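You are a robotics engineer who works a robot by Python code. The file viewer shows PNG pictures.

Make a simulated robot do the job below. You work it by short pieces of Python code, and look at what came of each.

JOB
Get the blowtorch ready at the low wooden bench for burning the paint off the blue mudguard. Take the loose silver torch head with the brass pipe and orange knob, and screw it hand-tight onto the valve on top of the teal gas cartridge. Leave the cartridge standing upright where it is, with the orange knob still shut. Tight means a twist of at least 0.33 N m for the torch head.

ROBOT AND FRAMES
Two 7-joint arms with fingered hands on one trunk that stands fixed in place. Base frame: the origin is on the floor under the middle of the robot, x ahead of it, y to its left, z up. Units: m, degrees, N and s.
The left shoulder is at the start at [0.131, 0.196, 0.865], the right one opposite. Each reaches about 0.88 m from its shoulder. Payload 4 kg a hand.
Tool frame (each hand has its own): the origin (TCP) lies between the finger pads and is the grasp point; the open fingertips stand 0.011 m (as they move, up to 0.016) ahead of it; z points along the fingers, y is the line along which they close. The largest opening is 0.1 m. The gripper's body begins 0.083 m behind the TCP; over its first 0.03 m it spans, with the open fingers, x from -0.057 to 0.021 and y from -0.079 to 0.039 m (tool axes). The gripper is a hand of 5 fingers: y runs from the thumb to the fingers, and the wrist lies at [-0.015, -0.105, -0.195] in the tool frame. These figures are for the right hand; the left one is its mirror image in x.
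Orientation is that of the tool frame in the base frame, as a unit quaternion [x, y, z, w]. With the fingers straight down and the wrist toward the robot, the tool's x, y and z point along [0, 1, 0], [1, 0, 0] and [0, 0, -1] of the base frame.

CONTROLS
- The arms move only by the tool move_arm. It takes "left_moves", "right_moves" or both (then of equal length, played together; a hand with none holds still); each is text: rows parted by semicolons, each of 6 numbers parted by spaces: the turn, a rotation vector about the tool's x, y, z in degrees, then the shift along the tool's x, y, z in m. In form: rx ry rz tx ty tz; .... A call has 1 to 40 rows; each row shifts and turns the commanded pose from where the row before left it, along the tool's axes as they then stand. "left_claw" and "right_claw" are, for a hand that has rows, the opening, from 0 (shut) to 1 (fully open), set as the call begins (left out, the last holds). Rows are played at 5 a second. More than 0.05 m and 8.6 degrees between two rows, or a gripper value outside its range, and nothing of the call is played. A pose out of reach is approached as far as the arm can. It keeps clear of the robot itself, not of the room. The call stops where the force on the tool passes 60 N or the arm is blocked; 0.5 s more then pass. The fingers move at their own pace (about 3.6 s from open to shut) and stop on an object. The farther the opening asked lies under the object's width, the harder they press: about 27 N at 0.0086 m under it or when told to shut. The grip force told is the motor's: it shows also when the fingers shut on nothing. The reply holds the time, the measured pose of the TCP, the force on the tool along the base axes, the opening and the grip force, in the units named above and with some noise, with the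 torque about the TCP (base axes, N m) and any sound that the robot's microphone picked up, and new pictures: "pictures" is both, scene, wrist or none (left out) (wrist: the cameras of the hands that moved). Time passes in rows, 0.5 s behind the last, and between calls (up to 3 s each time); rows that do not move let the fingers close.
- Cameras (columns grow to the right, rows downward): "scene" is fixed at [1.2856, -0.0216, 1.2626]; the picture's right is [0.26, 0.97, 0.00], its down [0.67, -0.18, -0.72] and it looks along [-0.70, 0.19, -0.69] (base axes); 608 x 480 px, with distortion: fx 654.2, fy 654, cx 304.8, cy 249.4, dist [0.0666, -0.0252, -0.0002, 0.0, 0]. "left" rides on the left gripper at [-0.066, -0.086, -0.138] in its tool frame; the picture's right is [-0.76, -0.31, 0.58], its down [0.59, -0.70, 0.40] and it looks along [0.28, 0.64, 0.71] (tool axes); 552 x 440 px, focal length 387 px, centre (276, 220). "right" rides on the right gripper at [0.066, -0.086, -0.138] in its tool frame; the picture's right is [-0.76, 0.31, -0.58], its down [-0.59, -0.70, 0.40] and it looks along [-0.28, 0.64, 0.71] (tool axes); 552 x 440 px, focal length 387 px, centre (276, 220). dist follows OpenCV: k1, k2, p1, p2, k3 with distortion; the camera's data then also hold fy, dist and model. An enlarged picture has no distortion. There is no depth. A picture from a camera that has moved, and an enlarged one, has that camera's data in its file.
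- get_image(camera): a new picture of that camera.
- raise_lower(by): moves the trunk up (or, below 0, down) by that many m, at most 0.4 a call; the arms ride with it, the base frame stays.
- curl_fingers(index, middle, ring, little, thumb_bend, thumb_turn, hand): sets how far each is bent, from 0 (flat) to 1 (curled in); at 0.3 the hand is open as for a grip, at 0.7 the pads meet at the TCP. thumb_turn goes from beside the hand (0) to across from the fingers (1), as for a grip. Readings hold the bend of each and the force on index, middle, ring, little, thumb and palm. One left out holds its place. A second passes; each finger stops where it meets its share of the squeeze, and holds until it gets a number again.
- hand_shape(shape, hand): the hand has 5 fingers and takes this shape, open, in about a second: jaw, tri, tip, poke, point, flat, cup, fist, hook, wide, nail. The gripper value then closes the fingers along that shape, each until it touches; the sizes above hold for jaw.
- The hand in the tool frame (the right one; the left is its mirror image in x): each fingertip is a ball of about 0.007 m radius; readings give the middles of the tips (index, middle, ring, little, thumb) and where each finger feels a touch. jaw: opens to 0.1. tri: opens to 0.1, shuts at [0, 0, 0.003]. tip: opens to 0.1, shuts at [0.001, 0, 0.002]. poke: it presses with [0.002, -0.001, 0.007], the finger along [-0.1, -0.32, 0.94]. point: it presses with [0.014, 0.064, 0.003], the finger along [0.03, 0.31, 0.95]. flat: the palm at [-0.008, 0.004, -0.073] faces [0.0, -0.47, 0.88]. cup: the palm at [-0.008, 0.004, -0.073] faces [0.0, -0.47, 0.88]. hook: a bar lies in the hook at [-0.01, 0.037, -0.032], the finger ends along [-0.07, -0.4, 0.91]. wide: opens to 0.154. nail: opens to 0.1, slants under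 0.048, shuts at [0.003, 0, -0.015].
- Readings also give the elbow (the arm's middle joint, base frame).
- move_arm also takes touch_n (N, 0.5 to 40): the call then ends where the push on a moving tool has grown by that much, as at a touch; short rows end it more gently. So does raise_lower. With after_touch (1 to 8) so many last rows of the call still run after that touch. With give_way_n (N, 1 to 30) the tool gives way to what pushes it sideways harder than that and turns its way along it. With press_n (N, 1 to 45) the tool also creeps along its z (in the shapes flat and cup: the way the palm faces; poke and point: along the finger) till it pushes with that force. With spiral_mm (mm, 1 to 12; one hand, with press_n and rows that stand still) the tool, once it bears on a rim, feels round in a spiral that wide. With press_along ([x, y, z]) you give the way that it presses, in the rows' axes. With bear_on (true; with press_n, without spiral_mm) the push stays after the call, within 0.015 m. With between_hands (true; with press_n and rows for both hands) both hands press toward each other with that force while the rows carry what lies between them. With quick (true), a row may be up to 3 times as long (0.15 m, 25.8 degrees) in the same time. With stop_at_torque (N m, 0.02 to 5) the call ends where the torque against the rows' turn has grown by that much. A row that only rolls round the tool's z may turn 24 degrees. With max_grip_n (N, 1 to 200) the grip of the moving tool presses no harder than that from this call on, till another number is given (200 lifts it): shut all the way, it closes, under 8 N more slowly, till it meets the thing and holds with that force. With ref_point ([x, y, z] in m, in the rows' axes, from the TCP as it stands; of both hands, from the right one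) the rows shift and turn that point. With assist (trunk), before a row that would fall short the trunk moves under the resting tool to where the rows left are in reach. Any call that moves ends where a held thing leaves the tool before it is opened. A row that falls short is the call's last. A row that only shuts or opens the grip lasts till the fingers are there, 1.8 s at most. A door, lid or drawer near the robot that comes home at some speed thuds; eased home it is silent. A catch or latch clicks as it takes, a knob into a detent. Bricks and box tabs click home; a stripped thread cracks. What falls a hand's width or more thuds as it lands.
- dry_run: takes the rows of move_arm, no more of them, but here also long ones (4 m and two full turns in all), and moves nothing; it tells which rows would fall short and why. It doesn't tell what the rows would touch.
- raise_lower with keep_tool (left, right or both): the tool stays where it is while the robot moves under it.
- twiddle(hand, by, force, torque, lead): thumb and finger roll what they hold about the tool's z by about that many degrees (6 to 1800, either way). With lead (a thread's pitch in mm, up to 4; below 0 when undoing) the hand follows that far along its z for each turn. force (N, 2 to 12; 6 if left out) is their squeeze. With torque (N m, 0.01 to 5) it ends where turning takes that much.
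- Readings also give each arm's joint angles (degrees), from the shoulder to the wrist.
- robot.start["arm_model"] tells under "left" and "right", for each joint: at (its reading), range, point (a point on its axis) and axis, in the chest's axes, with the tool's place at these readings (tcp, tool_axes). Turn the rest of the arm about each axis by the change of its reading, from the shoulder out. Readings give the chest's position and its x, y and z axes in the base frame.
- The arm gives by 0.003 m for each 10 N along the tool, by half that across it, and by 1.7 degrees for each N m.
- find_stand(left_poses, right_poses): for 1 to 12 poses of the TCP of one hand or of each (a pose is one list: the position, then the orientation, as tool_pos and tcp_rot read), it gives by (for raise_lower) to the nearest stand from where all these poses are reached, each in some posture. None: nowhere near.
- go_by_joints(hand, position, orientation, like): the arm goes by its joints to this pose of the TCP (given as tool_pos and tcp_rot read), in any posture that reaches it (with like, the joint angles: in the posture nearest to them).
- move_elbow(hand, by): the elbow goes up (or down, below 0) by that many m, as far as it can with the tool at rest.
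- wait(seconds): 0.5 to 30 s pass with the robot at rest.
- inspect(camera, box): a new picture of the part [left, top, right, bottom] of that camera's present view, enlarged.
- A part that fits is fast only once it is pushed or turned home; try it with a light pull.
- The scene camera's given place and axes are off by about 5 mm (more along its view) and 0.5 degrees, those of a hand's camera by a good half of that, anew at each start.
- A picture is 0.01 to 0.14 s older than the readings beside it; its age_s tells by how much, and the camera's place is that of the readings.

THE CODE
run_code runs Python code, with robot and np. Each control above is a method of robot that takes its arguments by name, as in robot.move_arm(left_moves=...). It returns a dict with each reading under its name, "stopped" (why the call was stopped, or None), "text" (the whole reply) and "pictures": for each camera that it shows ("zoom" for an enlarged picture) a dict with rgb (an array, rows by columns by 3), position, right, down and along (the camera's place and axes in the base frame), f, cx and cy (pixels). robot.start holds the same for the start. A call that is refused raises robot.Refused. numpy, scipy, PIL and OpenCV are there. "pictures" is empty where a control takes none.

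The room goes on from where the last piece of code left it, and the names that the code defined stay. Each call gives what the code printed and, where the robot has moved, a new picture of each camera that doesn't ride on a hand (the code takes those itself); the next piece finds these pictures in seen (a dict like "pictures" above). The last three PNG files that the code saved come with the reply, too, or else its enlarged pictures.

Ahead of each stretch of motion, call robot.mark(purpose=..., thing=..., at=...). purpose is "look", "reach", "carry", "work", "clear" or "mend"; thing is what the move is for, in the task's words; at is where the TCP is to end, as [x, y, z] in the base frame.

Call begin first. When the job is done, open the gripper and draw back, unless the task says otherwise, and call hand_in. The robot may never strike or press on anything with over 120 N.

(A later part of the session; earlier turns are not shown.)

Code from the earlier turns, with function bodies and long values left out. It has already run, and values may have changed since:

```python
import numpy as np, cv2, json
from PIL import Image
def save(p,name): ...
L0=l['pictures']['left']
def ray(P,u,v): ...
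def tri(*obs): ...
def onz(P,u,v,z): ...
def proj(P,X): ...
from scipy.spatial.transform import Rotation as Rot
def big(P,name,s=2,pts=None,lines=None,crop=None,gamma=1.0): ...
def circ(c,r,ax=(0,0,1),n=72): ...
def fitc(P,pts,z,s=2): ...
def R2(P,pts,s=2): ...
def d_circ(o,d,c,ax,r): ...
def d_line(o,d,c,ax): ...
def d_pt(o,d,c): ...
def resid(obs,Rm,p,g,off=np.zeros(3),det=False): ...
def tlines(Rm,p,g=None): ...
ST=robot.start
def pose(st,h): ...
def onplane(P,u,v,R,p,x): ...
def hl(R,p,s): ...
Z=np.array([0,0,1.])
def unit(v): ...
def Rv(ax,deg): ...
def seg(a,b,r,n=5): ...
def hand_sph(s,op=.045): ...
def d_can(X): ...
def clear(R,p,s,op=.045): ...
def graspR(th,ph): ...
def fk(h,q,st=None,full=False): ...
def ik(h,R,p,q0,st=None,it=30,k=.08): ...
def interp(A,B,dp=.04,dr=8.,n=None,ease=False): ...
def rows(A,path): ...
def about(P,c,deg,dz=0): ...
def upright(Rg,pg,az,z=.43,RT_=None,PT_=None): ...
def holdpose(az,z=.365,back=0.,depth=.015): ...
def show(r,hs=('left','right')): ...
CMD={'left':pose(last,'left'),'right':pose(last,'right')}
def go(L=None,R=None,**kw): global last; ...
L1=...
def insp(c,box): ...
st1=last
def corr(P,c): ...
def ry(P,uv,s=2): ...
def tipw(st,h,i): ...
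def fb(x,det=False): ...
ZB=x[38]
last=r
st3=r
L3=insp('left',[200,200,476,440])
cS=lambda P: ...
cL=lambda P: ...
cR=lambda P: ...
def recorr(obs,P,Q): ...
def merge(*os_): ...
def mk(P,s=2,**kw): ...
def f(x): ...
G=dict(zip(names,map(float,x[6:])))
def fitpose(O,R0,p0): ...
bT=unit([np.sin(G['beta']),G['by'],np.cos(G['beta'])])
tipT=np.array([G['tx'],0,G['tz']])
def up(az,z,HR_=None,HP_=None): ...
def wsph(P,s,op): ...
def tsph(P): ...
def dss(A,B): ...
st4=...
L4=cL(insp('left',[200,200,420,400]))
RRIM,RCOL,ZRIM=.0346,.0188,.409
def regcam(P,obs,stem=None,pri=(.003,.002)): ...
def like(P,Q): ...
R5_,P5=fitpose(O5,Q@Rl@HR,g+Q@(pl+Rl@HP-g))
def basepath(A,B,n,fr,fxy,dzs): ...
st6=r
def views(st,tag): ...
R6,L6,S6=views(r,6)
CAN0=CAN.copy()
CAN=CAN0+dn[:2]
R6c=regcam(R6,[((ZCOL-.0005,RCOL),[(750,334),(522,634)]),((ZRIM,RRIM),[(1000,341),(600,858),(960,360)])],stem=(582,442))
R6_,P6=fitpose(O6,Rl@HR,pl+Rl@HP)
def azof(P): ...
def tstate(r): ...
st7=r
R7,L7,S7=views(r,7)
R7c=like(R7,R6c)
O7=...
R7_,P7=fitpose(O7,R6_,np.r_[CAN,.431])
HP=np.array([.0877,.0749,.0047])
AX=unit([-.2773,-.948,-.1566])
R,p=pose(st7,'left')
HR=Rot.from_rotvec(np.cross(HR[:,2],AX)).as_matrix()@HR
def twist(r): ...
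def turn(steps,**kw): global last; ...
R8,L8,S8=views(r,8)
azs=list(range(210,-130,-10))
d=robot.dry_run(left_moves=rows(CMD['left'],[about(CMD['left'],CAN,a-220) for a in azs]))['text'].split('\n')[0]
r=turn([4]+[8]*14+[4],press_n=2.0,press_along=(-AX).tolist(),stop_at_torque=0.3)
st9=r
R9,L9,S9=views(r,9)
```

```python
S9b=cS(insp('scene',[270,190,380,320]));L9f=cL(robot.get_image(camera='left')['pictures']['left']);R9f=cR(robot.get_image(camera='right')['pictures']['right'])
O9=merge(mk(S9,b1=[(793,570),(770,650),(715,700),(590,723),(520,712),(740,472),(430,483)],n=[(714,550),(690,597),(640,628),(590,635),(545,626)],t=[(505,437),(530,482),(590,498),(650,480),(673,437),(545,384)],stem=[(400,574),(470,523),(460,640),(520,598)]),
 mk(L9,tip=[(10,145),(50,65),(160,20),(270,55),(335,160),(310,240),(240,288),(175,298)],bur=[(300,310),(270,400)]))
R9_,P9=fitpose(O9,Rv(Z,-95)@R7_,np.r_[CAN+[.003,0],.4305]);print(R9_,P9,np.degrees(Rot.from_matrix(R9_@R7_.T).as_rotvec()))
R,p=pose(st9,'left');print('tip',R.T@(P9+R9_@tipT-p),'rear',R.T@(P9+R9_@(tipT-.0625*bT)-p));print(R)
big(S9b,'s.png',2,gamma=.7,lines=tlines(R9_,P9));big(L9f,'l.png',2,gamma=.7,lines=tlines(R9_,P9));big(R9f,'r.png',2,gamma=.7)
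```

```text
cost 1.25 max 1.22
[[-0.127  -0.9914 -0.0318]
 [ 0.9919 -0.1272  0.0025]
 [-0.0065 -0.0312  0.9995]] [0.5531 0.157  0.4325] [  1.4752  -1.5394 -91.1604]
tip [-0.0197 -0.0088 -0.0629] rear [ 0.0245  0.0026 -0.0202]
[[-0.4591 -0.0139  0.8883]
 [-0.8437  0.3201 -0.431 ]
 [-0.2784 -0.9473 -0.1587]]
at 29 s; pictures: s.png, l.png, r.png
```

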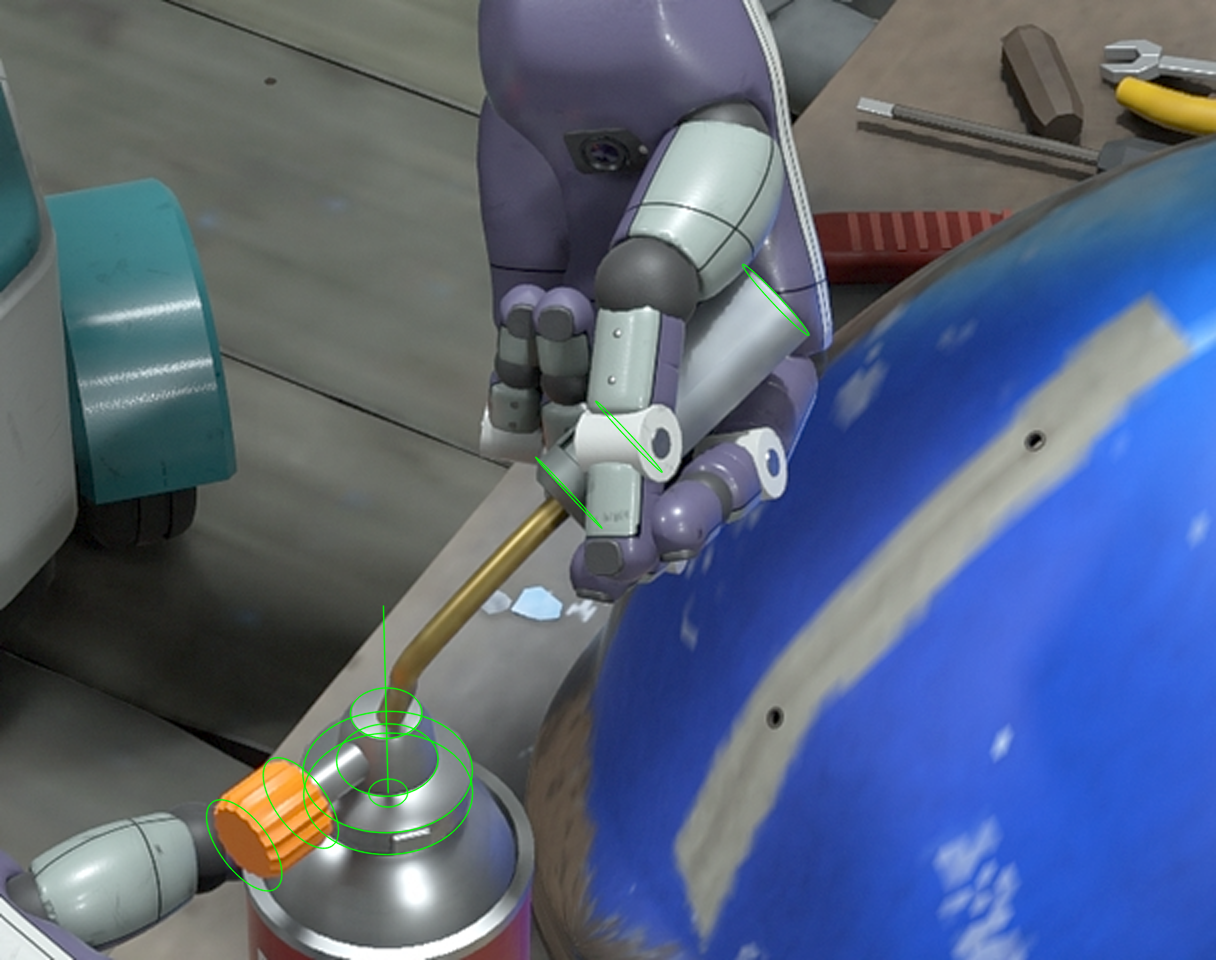

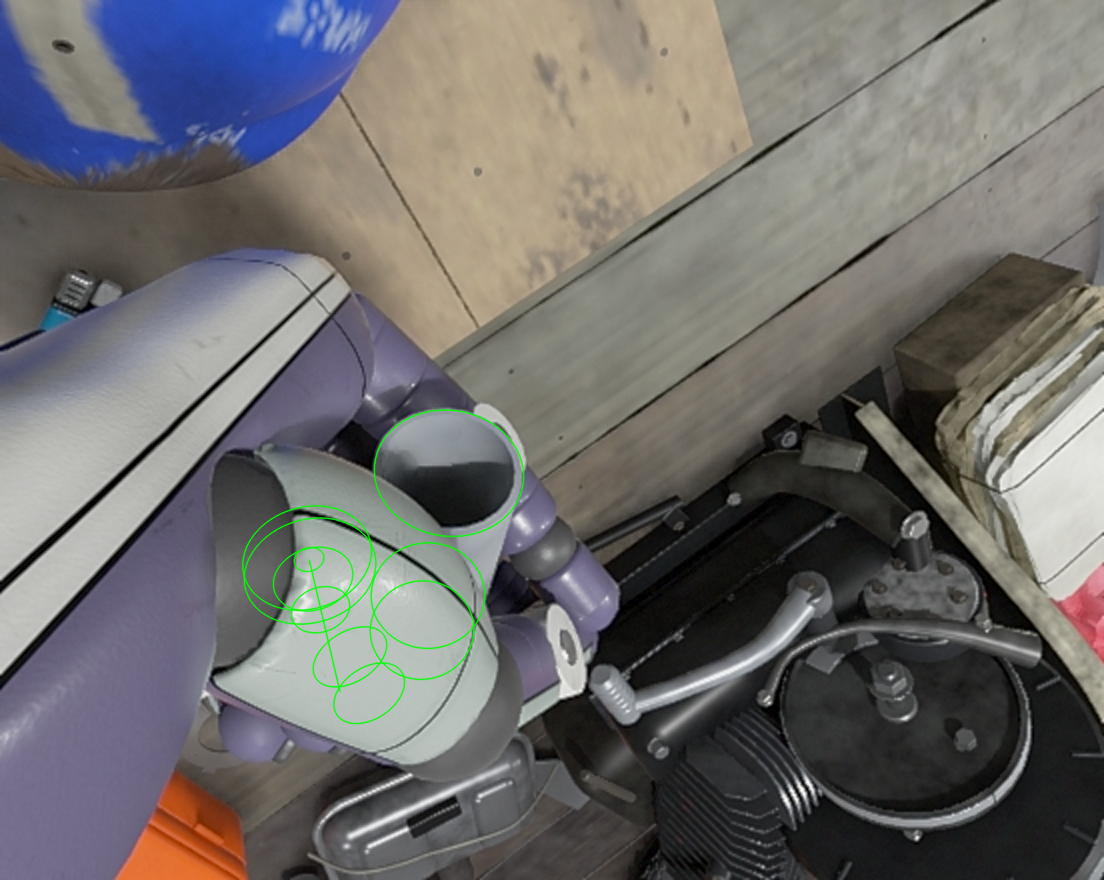

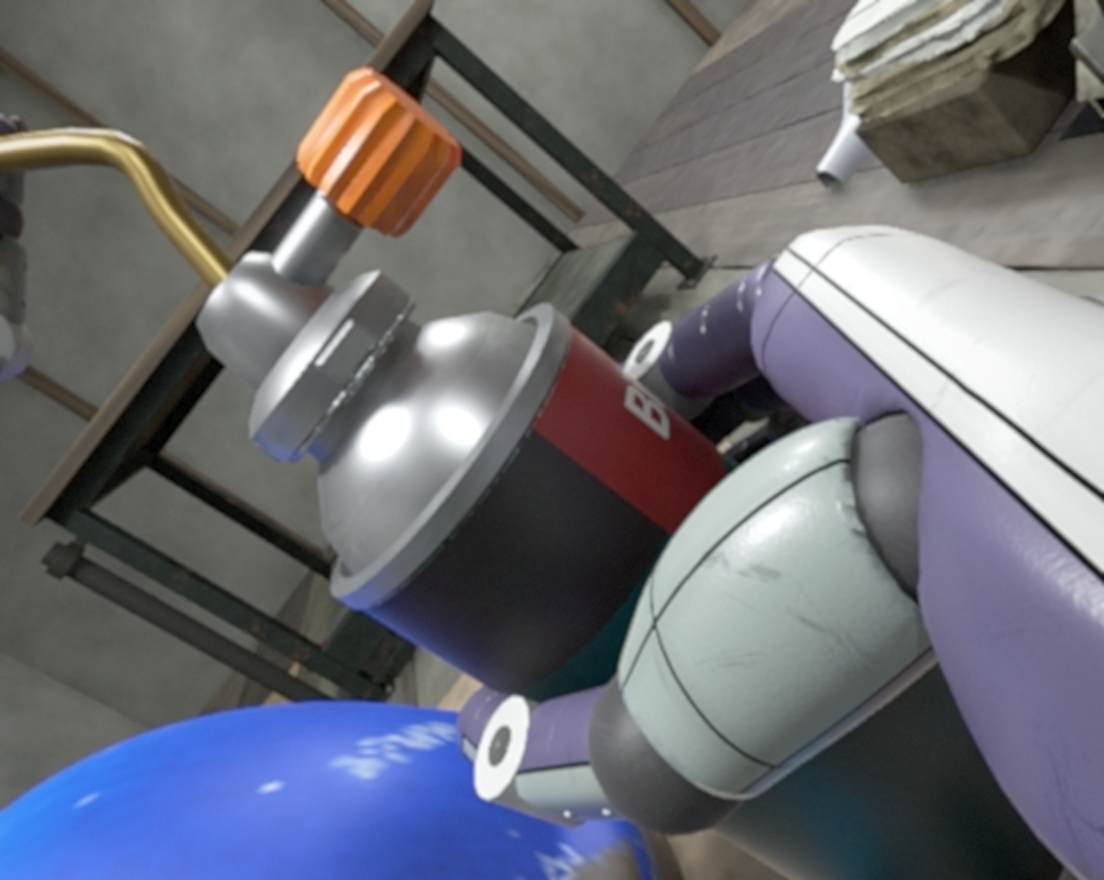

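```python
robot.mark(purpose='work',thing='gas cartridge',at=st9['right_tool_pos'])
r=robot.move_arm(right_moves='; '.join(['0 0 0 0 0 0']*4),press_n=9,press_along=[-1,0,0],bear_on=True);last=r;show(r,['right']);twist(r)
robot.mark(purpose='work',thing='torch head',at=about(CMD['left'],CAN,-25)[1].tolist())
r=turn([1.5,2,2,2,2,1.5,0,0],stop_at_torque=0.35);show(r);tstate(r);twist(r);st10=r
def views2():
    Rv_=cR(insp('right',[0,20,350,300]));Lv=cL(robot.get_image(camera='left')['pictures']['left']);Sv=cS(insp('scene',[220,215,400,380]))
    can=[circ(np.r_[CAN0,z],rr) for z,rr in ((ZRIM,RRIM),(ZB,.0338))]
    big(Rv_,'r.png',2,gamma=.6);big(Lv,'l.png',2,gamma=.6);big(Sv,'s.png',2,gamma=.6,lines=can)
    return Rv_,Lv,Sv
R10,L10,S10=views2()
```

```text
t 30.7 stopped None
right {'tool_pos': [0.5495, 0.1704, 0.3683], 'tcp_rot': [0.501, 0.496, 0.502, -0.501], 'force': [0.8, 0.6, 7.4], 'mean force': [0.36, 0.23, 6.72], 'still pressing with': 9, 'torque': [0.01, 0.0, -0.08], 'opening': 0.0573, 'grip_force': 26.7, 'shape': 'jaw', 'bend': [0.42, 0.48, 0.46, 0.4, 0.49, 1.0], 'finger forces': [16.8, 7.1, 3.3, 0.0, 26.1, 0.0], 'fingertips': [[0.0074, 0.0422, 0.0032], [-0.0099, 0.0346, 0.004], [-0.0271, 0.0374, 0.0006], [-0.0427, 0.0454, -0.016], [0.0, -0.0335, 0.0036]], 'touch': [[0.0084, 0.0339, -0.0179], [-0.0096, 0.0318, -0.0006], [-0.0269, 0.0328, -0.0028], None, [-0.0008, -0.0312, -0.0004]], 'joint angles': [48.9, 7.5, -79.2, 50.0, -140.5, -36.4, -93.1], 'elbow': [0.2884, -0.2127, 0.5606]}
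{"right joints allow a turn about the tool's z of": [130.0, -20.0], 'trunk travel left (down, up)': [-0.07, 0.677], 'chest position': [0.1123, -0.0, 0.8733], 'chest axes': [[0.927, 0.0, -0.3751], [0.0, 1.0, 0.0], [0.3751, 0.0, 0.927]]}
[('left', array([-1.47,  0.06, -1.21]), array([-0.0788, -0.0821,  0.0685])), ('right', array([0.36, 0.23, 6.72]), array([ 0.1082, -0.038 , -0.084 ]))]
t 32.8 stopped None
left {'tool_pos': [0.5931, 0.2024, 0.5282], 'tcp_rot': [-0.242, 0.722, -0.533, 0.368], 'force': [-4.7, 0.4, 4.3], 'mean force': [-4.94, -0.31, 3.19], 'torque': [0.15, 0.11, 0.11], 'opening': 0.0, 'grip_force': 5.8, 'shape': 'fingers', 'bend': [0.76, 0.72, 0.96, 1.0, 0.71, 1.0], 'finger forces': [0.0, 3.1, 6.6, 0.1, 1.9, 0.0], 'fingertips': [[-0.0064, -0.0047, -0.0031], [0.007, 0.0033, 0.0008], [0.0225, -0.0194, -0.0444], [0.0323, -0.019, -0.0551], [0.0029, -0.0058, 0.0021]], 'touch': [None, [0.0112, 0.011, -0.0154], [0.0209, 0.0034, -0.0351], None, [-0.0125, -0.0164, -0.0692]], 'joint angles': [118.8, 61.1, -141.2, 122.8, -1.1, -34.3, -105.5], 'elbow': [0.316, 0.4865, 0.8608]}
right {'tool_pos': [0.552, 0.1701, 0.3684], 'tcp_rot': [0.503, 0.495, 0.503, -0.499], 'force': [5.6, 1.4, 9.4], 'mean force': [8.14, 2.59, 8.62], 'still pressing with': 9, 'torque': [-0.09, 0.08, -0.19], 'opening': 0.0573, 'grip_force': 26.6, 'shape': 'jaw', 'bend': [0.41, 0.47, 0.46, 0.4, 0.49, 0.99], 'finger forces': [17.6, 7.8, 3.8, 0.0, 25.0, 0.0], 'fingertips': [[0.0063, 0.0425, 0.0024], [-0.01, 0.0364, 0.004], [-0.0271, 0.0374, 0.0006], [-0.0427, 0.0454, -0.016], [0.0021, -0.033, 0.0029]], 'touch': [[0.0079, 0.0348, -0.0165], [-0.0097, 0.0338, -0.0016], [-0.0271, 0.0337, -0.003], None, [0.0014, -0.0305, -0.0013]], 'joint angles': [49.0, 7.0, -79.1, 49.0, -140.4, -36.7, -93.0], 'elbow': [0.2942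, -0.2107, 0.562]}
{"left joints allow a turn about the tool's z of": [130.0, -330.0], 'trunk travel left (down, up)': [-0.07, 0.677], 'chest position': [0.1119, -0.0001, 0.8736], 'chest axes': [[0.9273, 0.0, -0.3743], [0.0, 1.0, 0.0001], [0.3743, -0.0001, 0.9273]]}
base off mm [-0.7778  0.1643] z 0.4324 tilt [0.3044 0.0341] az 136.4
[('left', array([-4.94, -0.31,  3.19]), array([ 0.3224, -0.5217,  0.3156])), ('right', array([8.14, 2.59, 8.62]), array([ 0.1747, -0.4632, -0.2767]))]
at 33 s; pictures: scene, r.png, l.png, s.png
```

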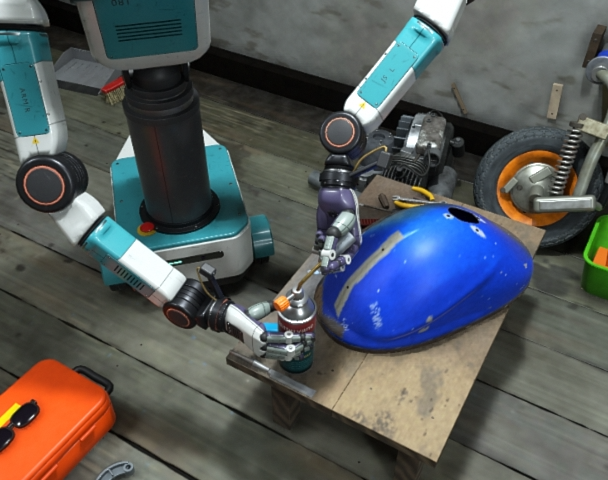

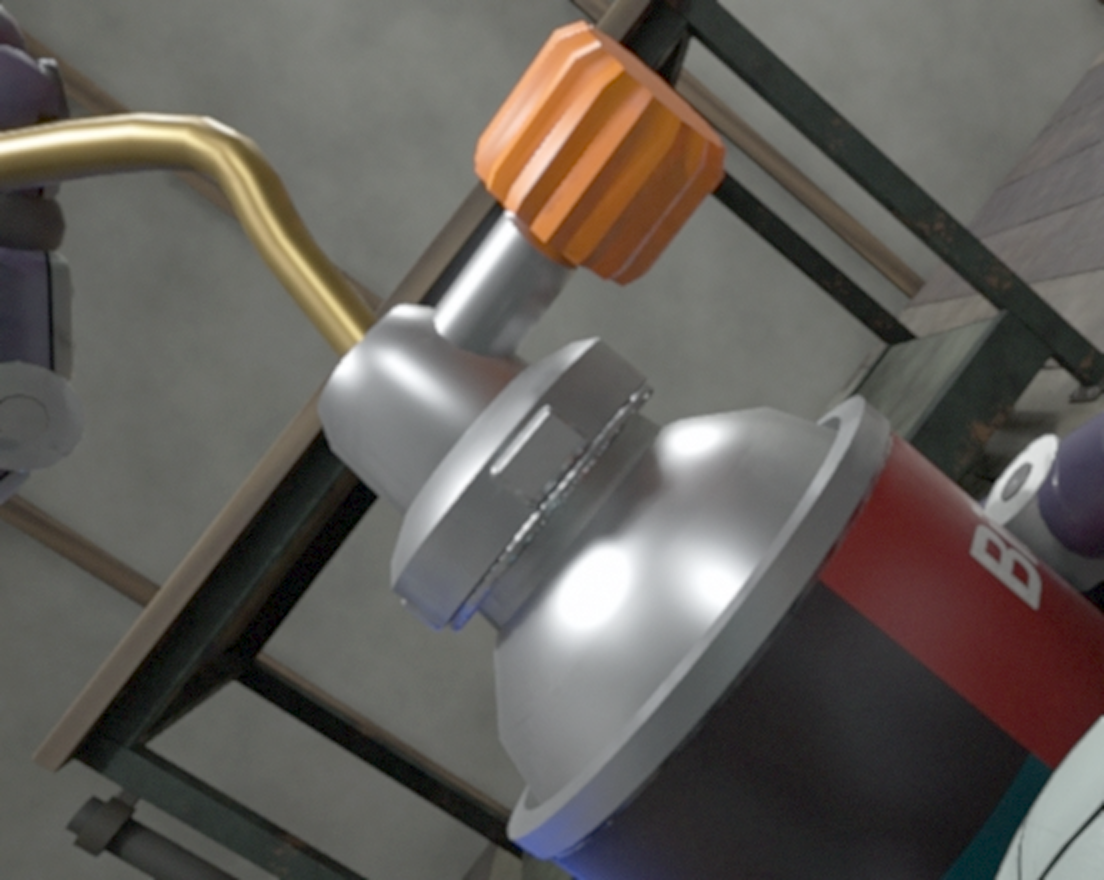

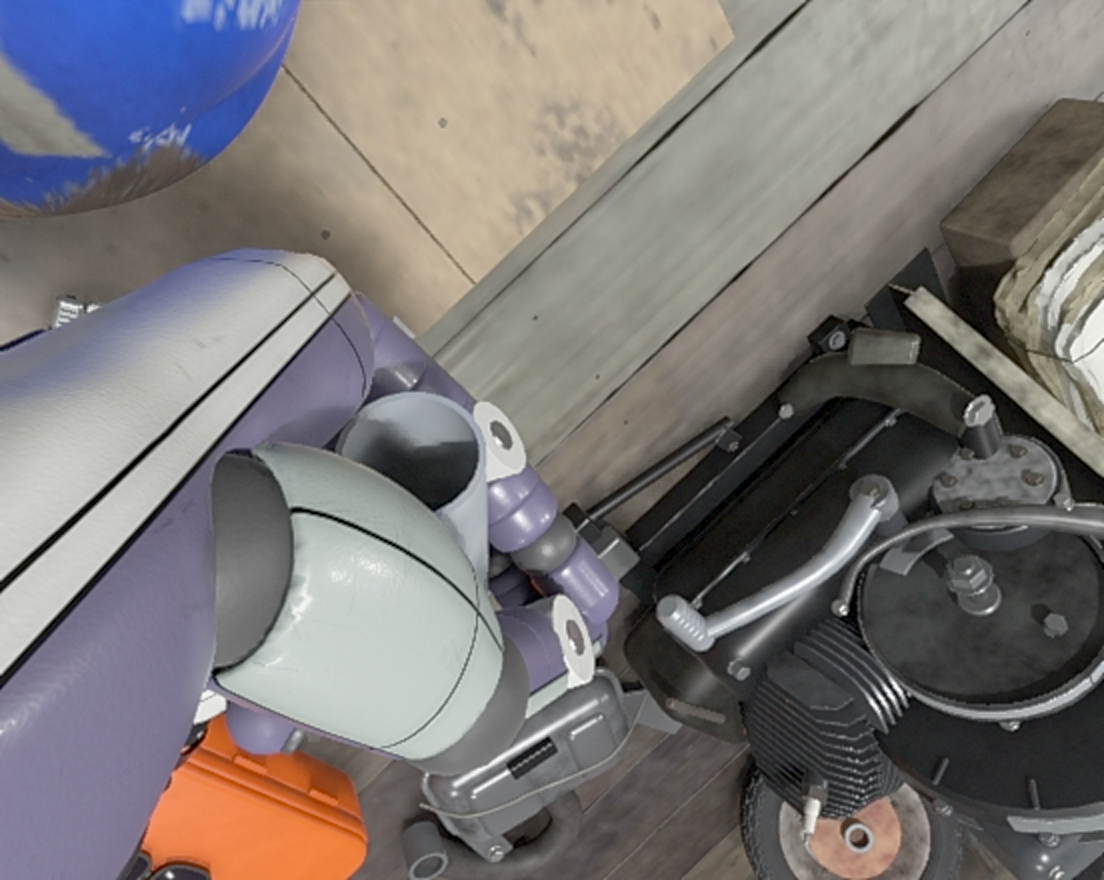

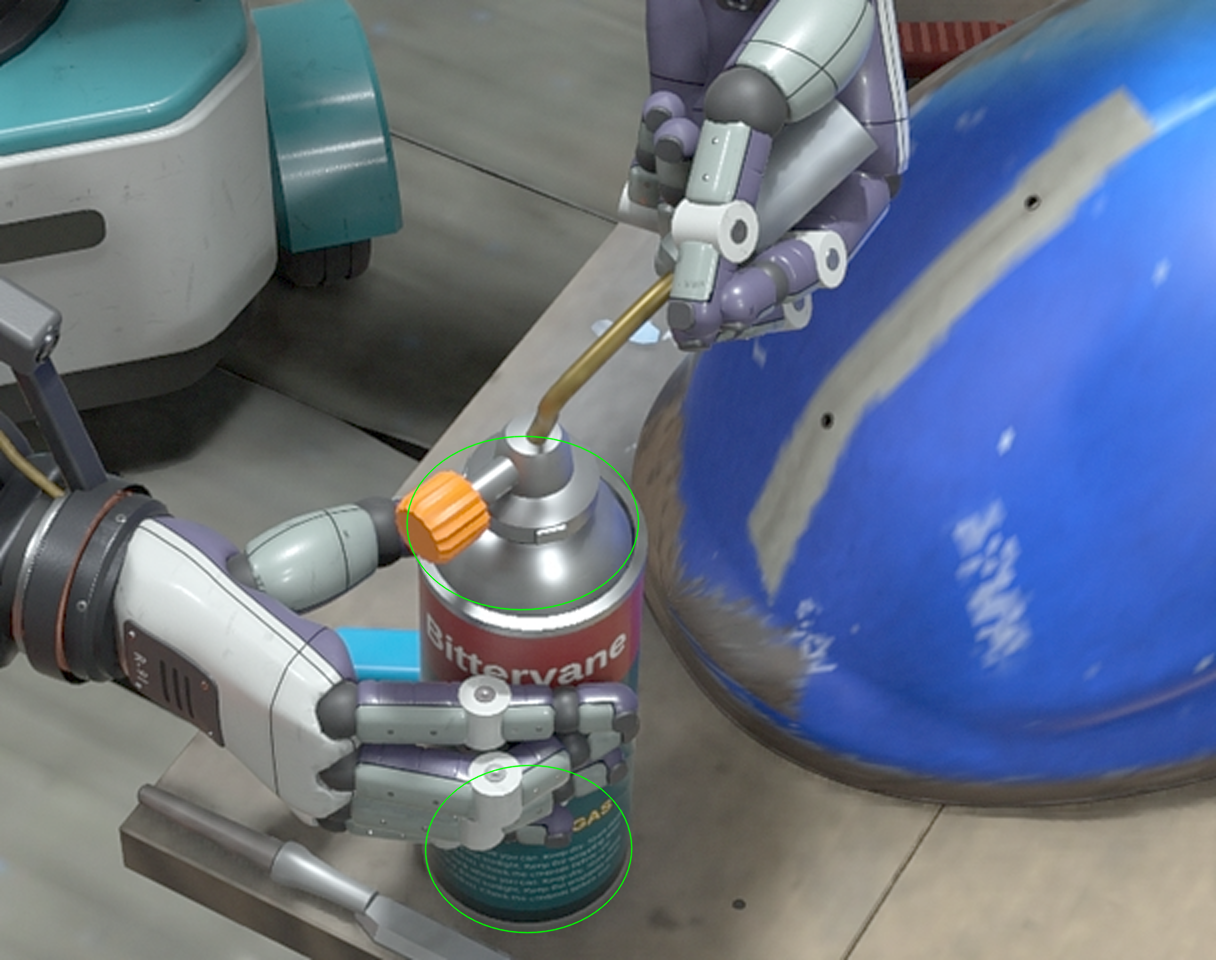

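```python
def tw(r,c=None,ax=None):
    c=np.r_[CAN+[.008,.004],.431] if c is None else c;ax=unit([.04,.02,1]) if ax is None else ax;o=[]
    for h in('left','right'):
        F=np.array(r.get(h+'_mean force',r[h+'_force']));o.append(round(float((np.array(r[h+'_torque'])+np.cross(np.array(r[h+'_tool_pos'])-c,F))@ax),3))
    return o
print(tw(st10))
R,p=pose(st10,'left');REF=HP+R.T@np.array([.004,.03,0])
robot.mark(purpose='work',thing='torch head',at=about(CMD['left'],CAN+[.004,.03],-5)[1].tolist())
for i in range(3):
    steps=[1,1,1,0,0] if i==0 else [1,1,0,0]
    r=robot.move_arm(left_moves='; '.join('%.4f %.4f %.4f 0 0 0'%tuple(-AX*s) for s in steps),ref_point=REF.tolist(),stop_at_torque=0.3);last=r
    print(tw(r),r['left_mean force'] if 'left_mean force' in r else r['left_force'],r['left_finger forces'],r['stopped'])
    if tw(r)[0]>.44 or r['stopped']: break
CMD['left']=pose(r,'left');show(r);st11=r
R11,L11,S11=views2()
```

```text
[0.301, -0.267]
[0.413, -0.384] [-3.95, 0.12, -0.66] [0.1, 6.5, 7.4, 0.0, 4.5, 0.1] None
[0.521, -0.523] [-3.23, 0.44, -0.45] [0.0, 6.7, 3.0, 0.1, 6.9, 0.0] None
t 35.4 stopped None
left {'tool_pos': [0.5936, 0.2002, 0.5277], 'tcp_rot': [-0.21, 0.731, -0.545, 0.354], 'force': [-3.6, 1.1, -0.6], 'mean force': [-3.23, 0.44, -0.45], 'torque': [0.31, -0.18, 0.38], 'opening': 0.0, 'grip_force': 7.9, 'shape': 'fingers', 'bend': [0.76, 0.73, 0.99, 1.0, 0.69, 1.0], 'finger forces': [0.0, 6.7, 3.0, 0.1, 6.9, 0.0], 'fingertips': [[-0.0061, -0.0052, -0.0025], [0.0075, 0.0012, -0.0007], [0.0227, -0.0217, -0.0495], [0.0327, -0.019, -0.0564], [0.0017, -0.0078, 0.0026]], 'touch': [None, [0.0118, 0.0112, -0.0157], [0.0219, 0.0008, -0.0379], None, [-0.0111, -0.0185, -0.0699]], 'joint angles': [113.8, 64.5, -134.2, 121.5, 2.6, -30.0, -116.2], 'elbow': [0.3014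, 0.4964, 0.8508]}
right {'tool_pos': [0.552, 0.17, 0.3686], 'tcp_rot': [0.505, 0.492, 0.504, -0.499], 'force': [5.4, 1.0, 9.8], 'mean force': [5.47, 1.86, 9.42], 'still pressing with': 9, 'torque': [0.0, 0.28, -0.48], 'opening': 0.057, 'grip_force': 27.5, 'shape': 'jaw', 'bend': [0.42, 0.47, 0.46, 0.4, 0.49, 0.99], 'finger forces': [16.8, 7.6, 4.1, 0.1, 26.6, 0.0], 'fingertips': [[0.0065, 0.0425, 0.0032], [-0.01, 0.0364, 0.004], [-0.0271, 0.0374, 0.0006], [-0.0427, 0.0454, -0.016], [0.0021, -0.033, 0.0029]], 'touch': [[0.0085, 0.0353, -0.0146], [-0.0102, 0.0328, -0.002], [-0.0269, 0.0324, -0.0041], None, [0.0013, -0.0298, 0.0002]], 'joint angles': [48.7, 7.3, -78.5, 50.0, -140.0, -36.0, -93.7], 'elbow': [0.2913, -0.2094, 0.564]}
{"left joints allow a turn about the tool's z of": [140.0, -20.0], 'trunk travel left (down, up)': [-0.07, 0.677], 'chest position': [0.1124, -0.0, 0.873], 'chest axes': [[0.9268, 0.0, -0.3755], [0.0, 1.0, 0.0], [0.3755, 0.0, 0.9268]]}
at 35 s; pictures: scene, r.png, l.png, s.png
```

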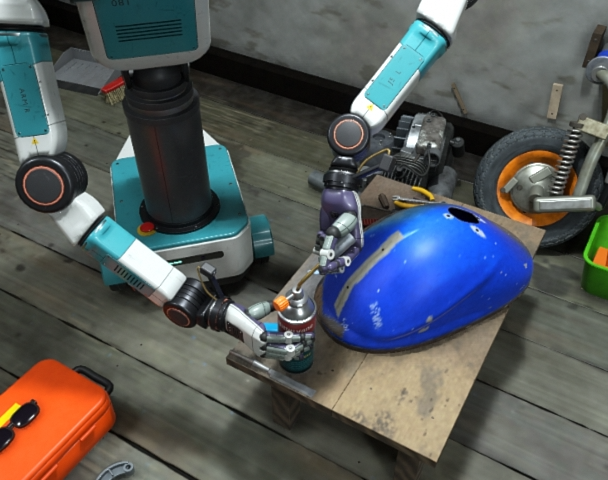

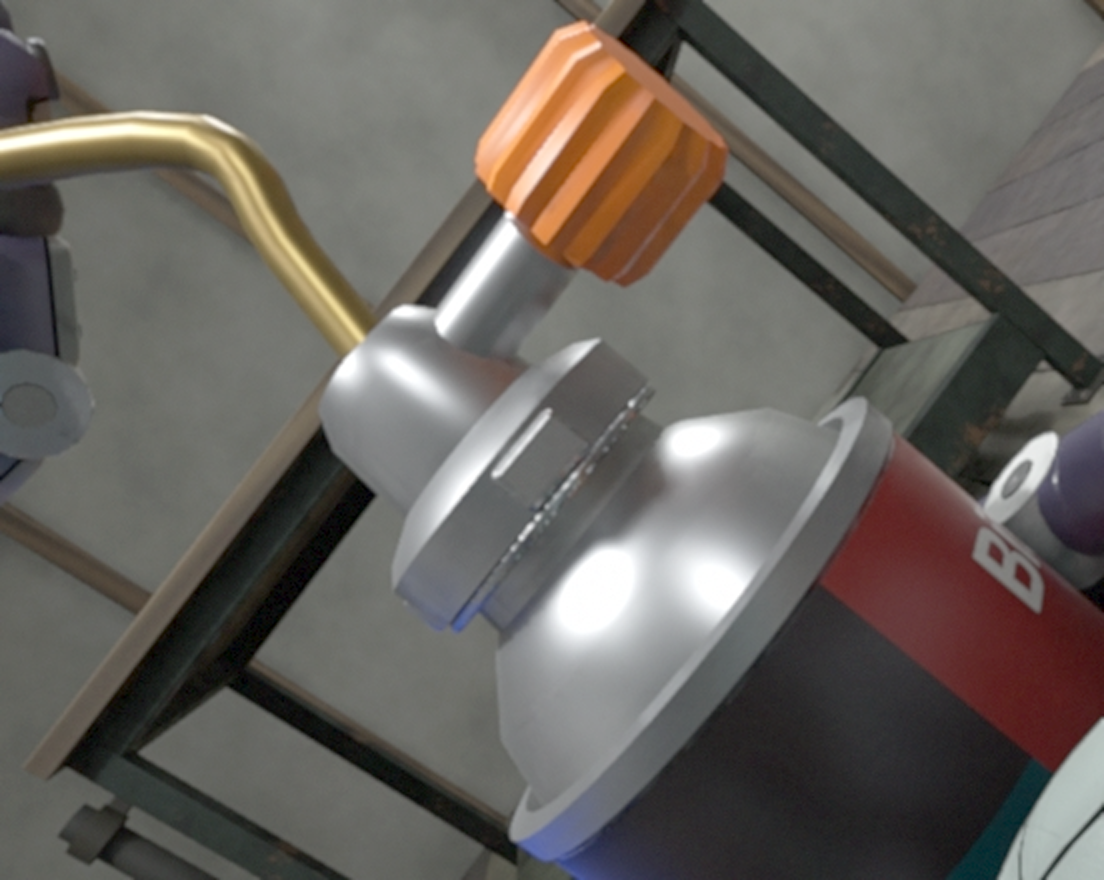

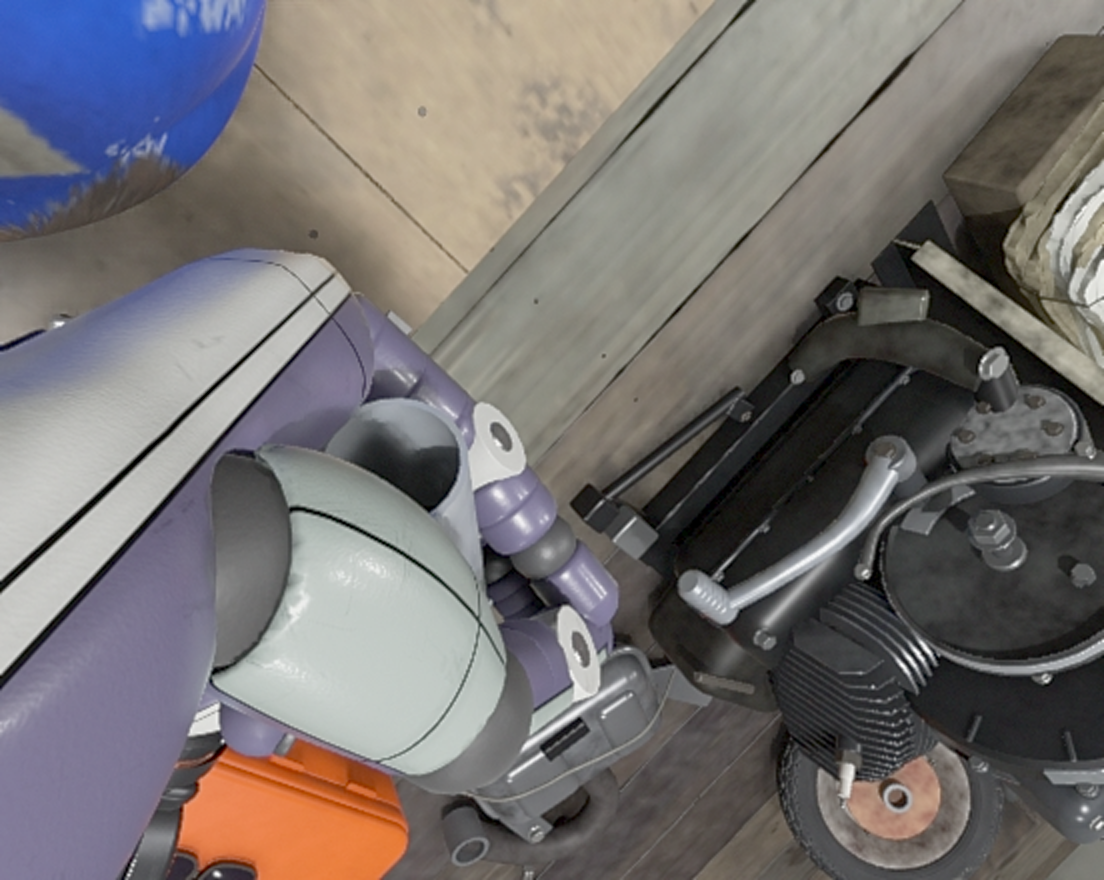

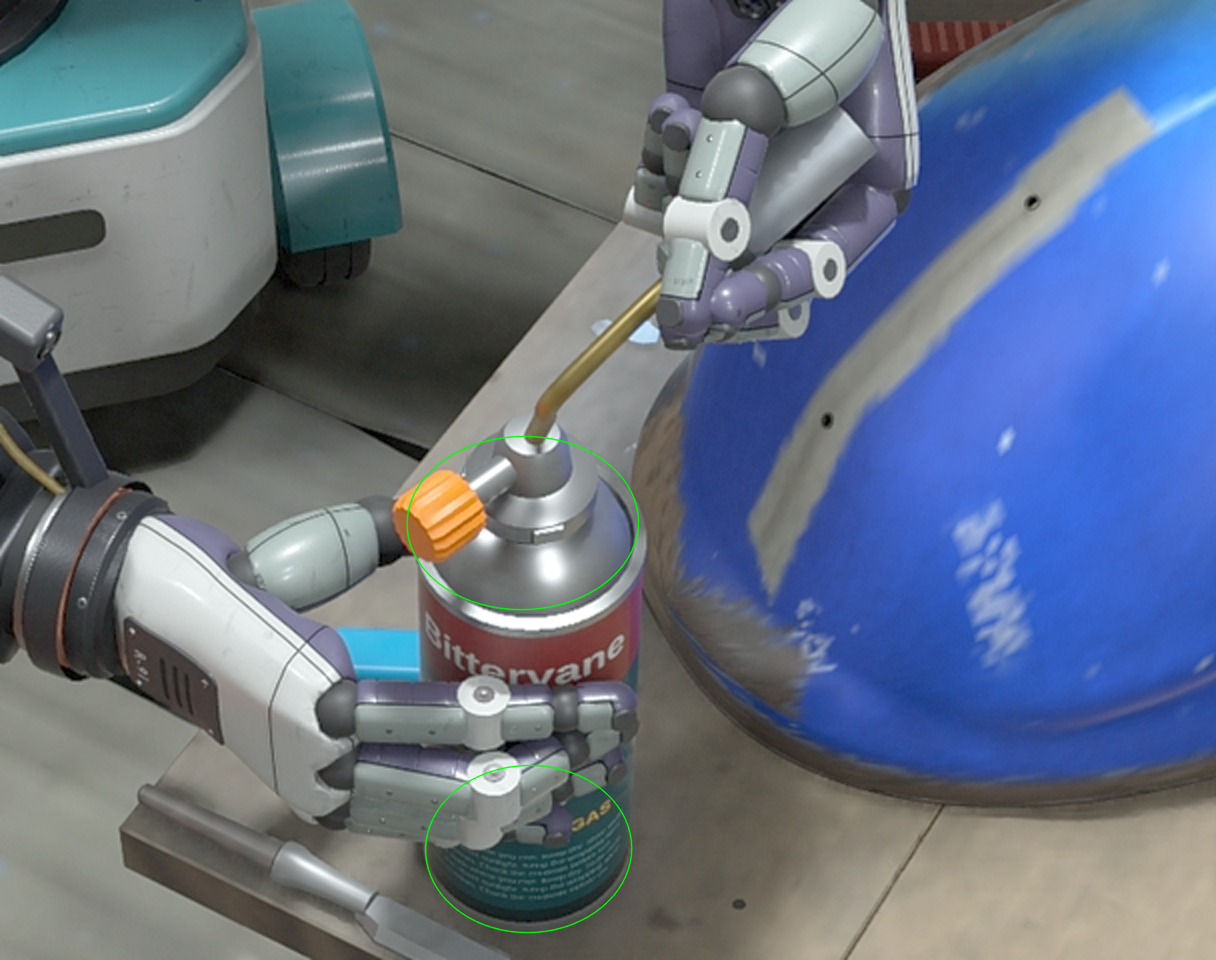

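```python
Rj=cR(insp('right',[110,130,235,240]));big(Rj,'r.png',2,gamma=.55)
def strip(P,c,s):
    M=cv2.getRotationMatrix2D(c,-53.5,s);M[:,2]+=np.array([500,130])-np.array(c)
    return cv2.warpAffine((255*(P['rgb']/255.)**.55).astype(np.uint8),M,(1000,260),flags=cv2.INTER_CUBIC)
k=R7['f']/R10['f']
Image.fromarray(np.vstack([strip(R7,(310,235),4.5),strip(R8,(310,237),4.5),strip(R9,(316,235),4.5),strip(R11,(270,251),4.5*k)])).save('cmp.png')
```

```text
at 35 s; pictures: r.png, cmp.png
```

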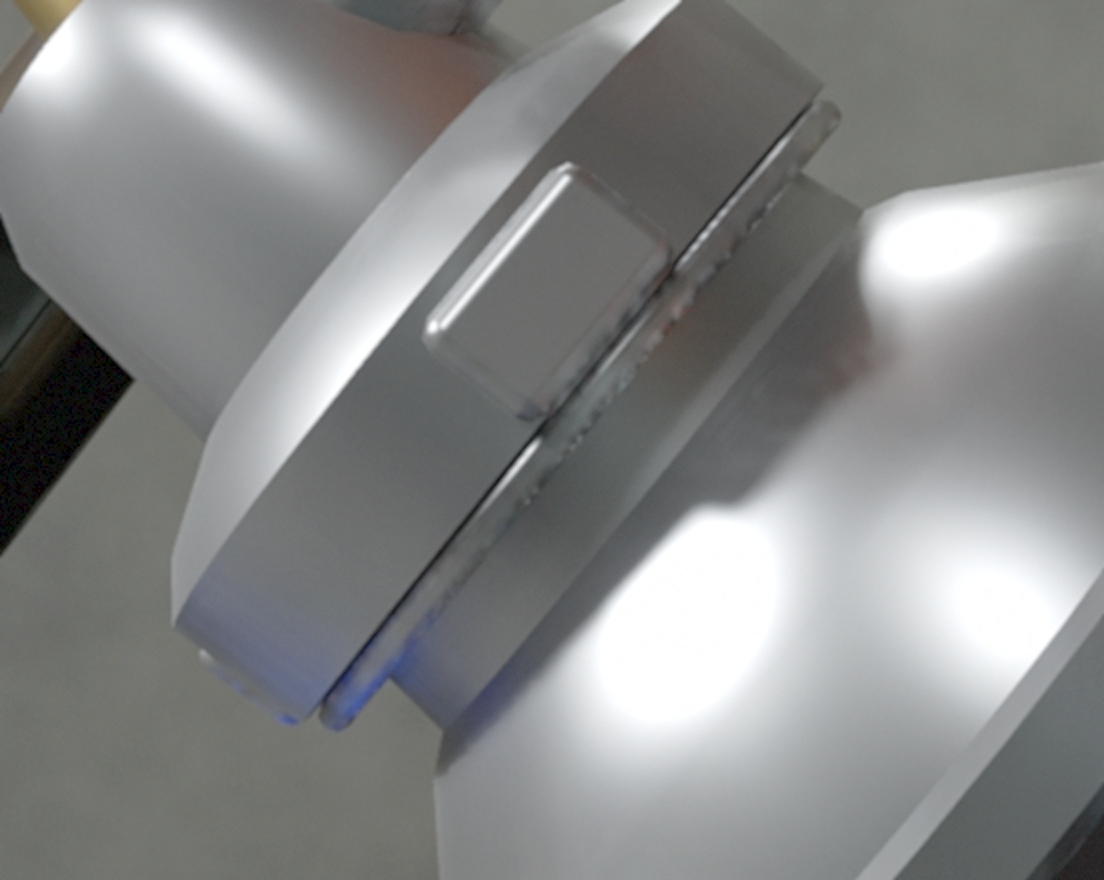

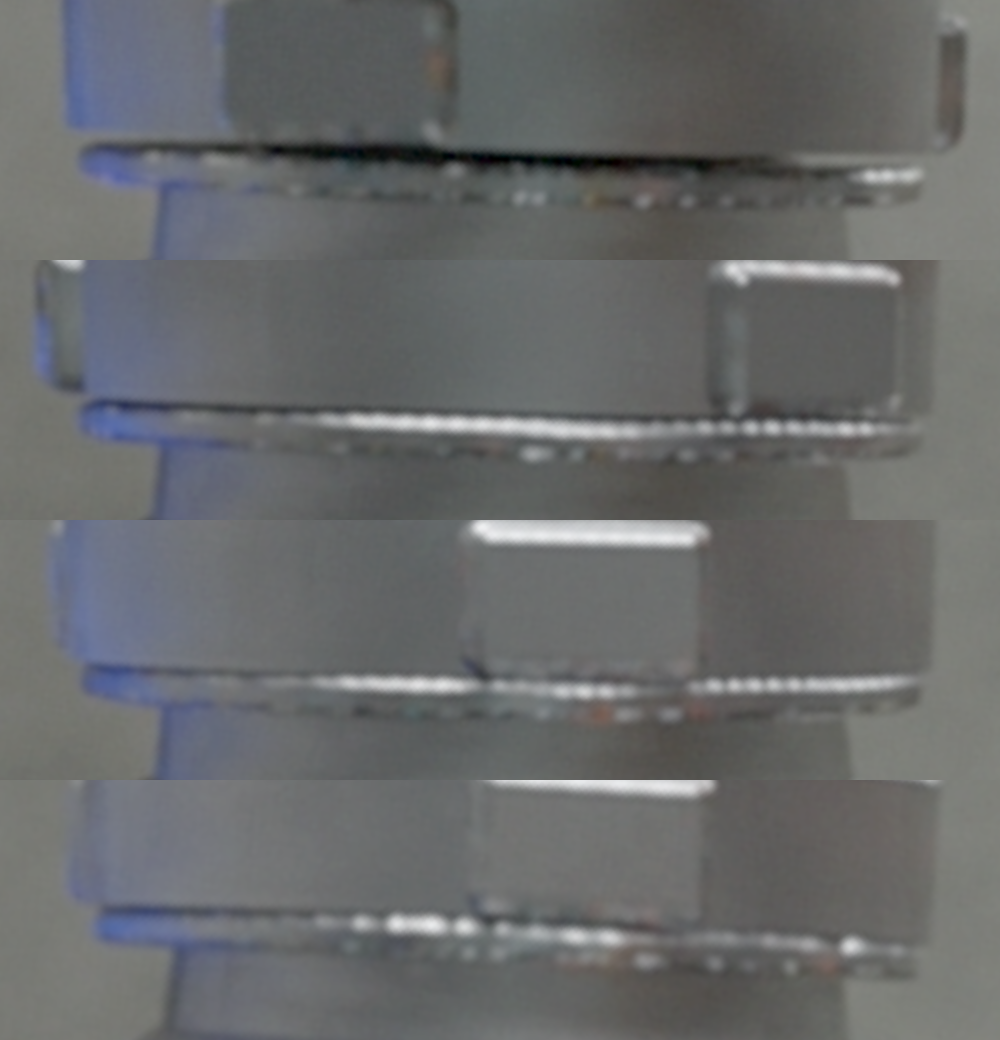

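```python
print([l for s in (st9,st10,st11) for l in s['text'].split('\n') if 'sound' in l.lower() or 'click' in l.lower() or 'crack' in l.lower()])
A=CMD['left'];zt=A[0][:,2];print(zt)
L=[(A[0],A[1]-zt*d+Z*h) for d,h in ((.004,0),(.011,0),(.022,0),(.04,0),(.065,0),(.092,.003),(.118,.016),(.138,.036),(.15,.052),(.155,.06))]
d=robot.dry_run(left_moves=rows(A,L))['text'].split('\n')[0];print(d,L[-1][1])
if d.startswith('every'):
    robot.mark(purpose='clear',thing='torch head',at=L[-1][1].tolist())
    r=robot.curl_fingers(hand='left',index=0.3,middle=0.3,thumb_bend=0.3);last=r;show(r,['left']);print(tw(r))
    if r['left_fingertips'][1][1]>.035 and r['left_fingertips'][4][1]<-.04:
        r=go(L);show(r);st12=r
    R12,L12,S12=views2()
```

```text
[]
[ 0.7458 -0.6476 -0.156 ]
every row is in reach [0.478  0.3006 0.6119]
t 36.7 stopped None
left {'tool_pos': [0.5936, 0.1989, 0.5275], 'tcp_rot': [-0.209, 0.731, -0.55, 0.347], 'force': [-5.4, 0.3, -0.4], 'mean force': [-4.45, 0.27, -0.09], 'torque': [-0.03, 0.0, 0.03], 'opening': 0.0816, 'grip_force': 2.9, 'shape': 'fingers', 'bend': [0.43, 0.37, 0.99, 1.0, 0.3, 1.0], 'finger forces': [0.1, 0.1, 4.9, 0.0, 0.0, 0.1], 'fingertips': [[-0.0091, 0.0415, 0.003], [0.0011, 0.0467, 0.0058], [0.0227, -0.0217, -0.0495], [0.0325, -0.0193, -0.0552], [0.0106, -0.0538, 0.0034]], 'touch': [None, None, [0.0212, 0.0006, -0.0375], None, None], 'joint angles': [114.1, 64.6, -134.4, 121.3, 2.9, -28.7, -116.5], 'elbow': [0.3012, 0.4985, 0.8484]}
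{'trunk travel left (down, up)': [-0.07, 0.677], 'chest position': [0.1124, -0.0, 0.873], 'chest axes': [[0.9268, 0.0, -0.3755], [0.0, 1.0, 0.0], [0.3755, -0.0001, 0.9268]]}
[0.194, -0.201]
left err mm [ 1.4067  1.0235 -2.1792] deg [-0.487   0.5114 -0.7457]
t 39.2 stopped None
left {'tool_pos': [0.4794, 0.3016, 0.6097], 'tcp_rot': [-0.209, 0.731, -0.549, 0.346], 'force': [-0.1, 0.3, -0.6], 'torque': [-0.03, -0.02, 0.04], 'opening': 0.0983, 'grip_force': 0.0, 'shape': 'fingers', 'bend': [0.3, 0.3, 0.98, 1.0, 0.26, 1.0], 'finger forces': [0.1, 0.0, 0.0, 0.1, 0.0, 0.0], 'fingertips': [[-0.0066, 0.0554, -0.0004], [0.0105, 0.0572, 0.0041], [0.0223, -0.0207, -0.0482], [0.0325, -0.0193, -0.0552], [0.0102, -0.0569, 0.0028]], 'joint angles': [78.8, 103.9, -91.2, 137.5, 44.1, -18.3, -171.4], 'elbow': [0.0867, 0.5359, 0.8954]}
right {'tool_pos': [0.5498, 0.1698, 0.368], 'tcp_rot': [0.5, 0.496, 0.502, -0.502], 'force': [-0.6, -1.5, 9.1], 'still pressing with': 9, 'torque': [0.03, 0.08, 0.07], 'opening': 0.0572, 'grip_force': 27.0, 'shape': 'jaw', 'bend': [0.42, 0.48, 0.46, 0.4, 0.48, 1.0], 'finger forces': [15.0, 7.4, 4.2, 0.1, 25.2, 0.0], 'fingertips': [[0.007, 0.042, 0.0032], [-0.01, 0.0357, 0.0046], [-0.0271, 0.0374, 0.0006], [-0.0427, 0.0454, -0.016], [-0.0008, -0.0337, 0.003]], 'touch': [[0.008, 0.0339, -0.0176], [-0.0095, 0.0317, -0.0014], [-0.0272, 0.0323, -0.0041], None, [-0.0008, -0.0315, -0.001]], 'joint angles': [48.9, 7.4, -79.3, 49.7, -140.7, -36.7, -92.7], 'elbow': [0.2933, -0.2138, 0.5635]}
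{"left joints allow a turn about the tool's z of": [0.0, 0.0], 'trunk travel left (down, up)': [-0.07, 0.677], 'chest position': [0.1122, -0.0, 0.8735], 'chest axes': [[0.9271, 0.0, -0.3748], [0.0, 1.0, 0.0], [0.3748, 0.0, 0.9271]]}
at 39 s; pictures: scene, r.png, l.png, s.png
```

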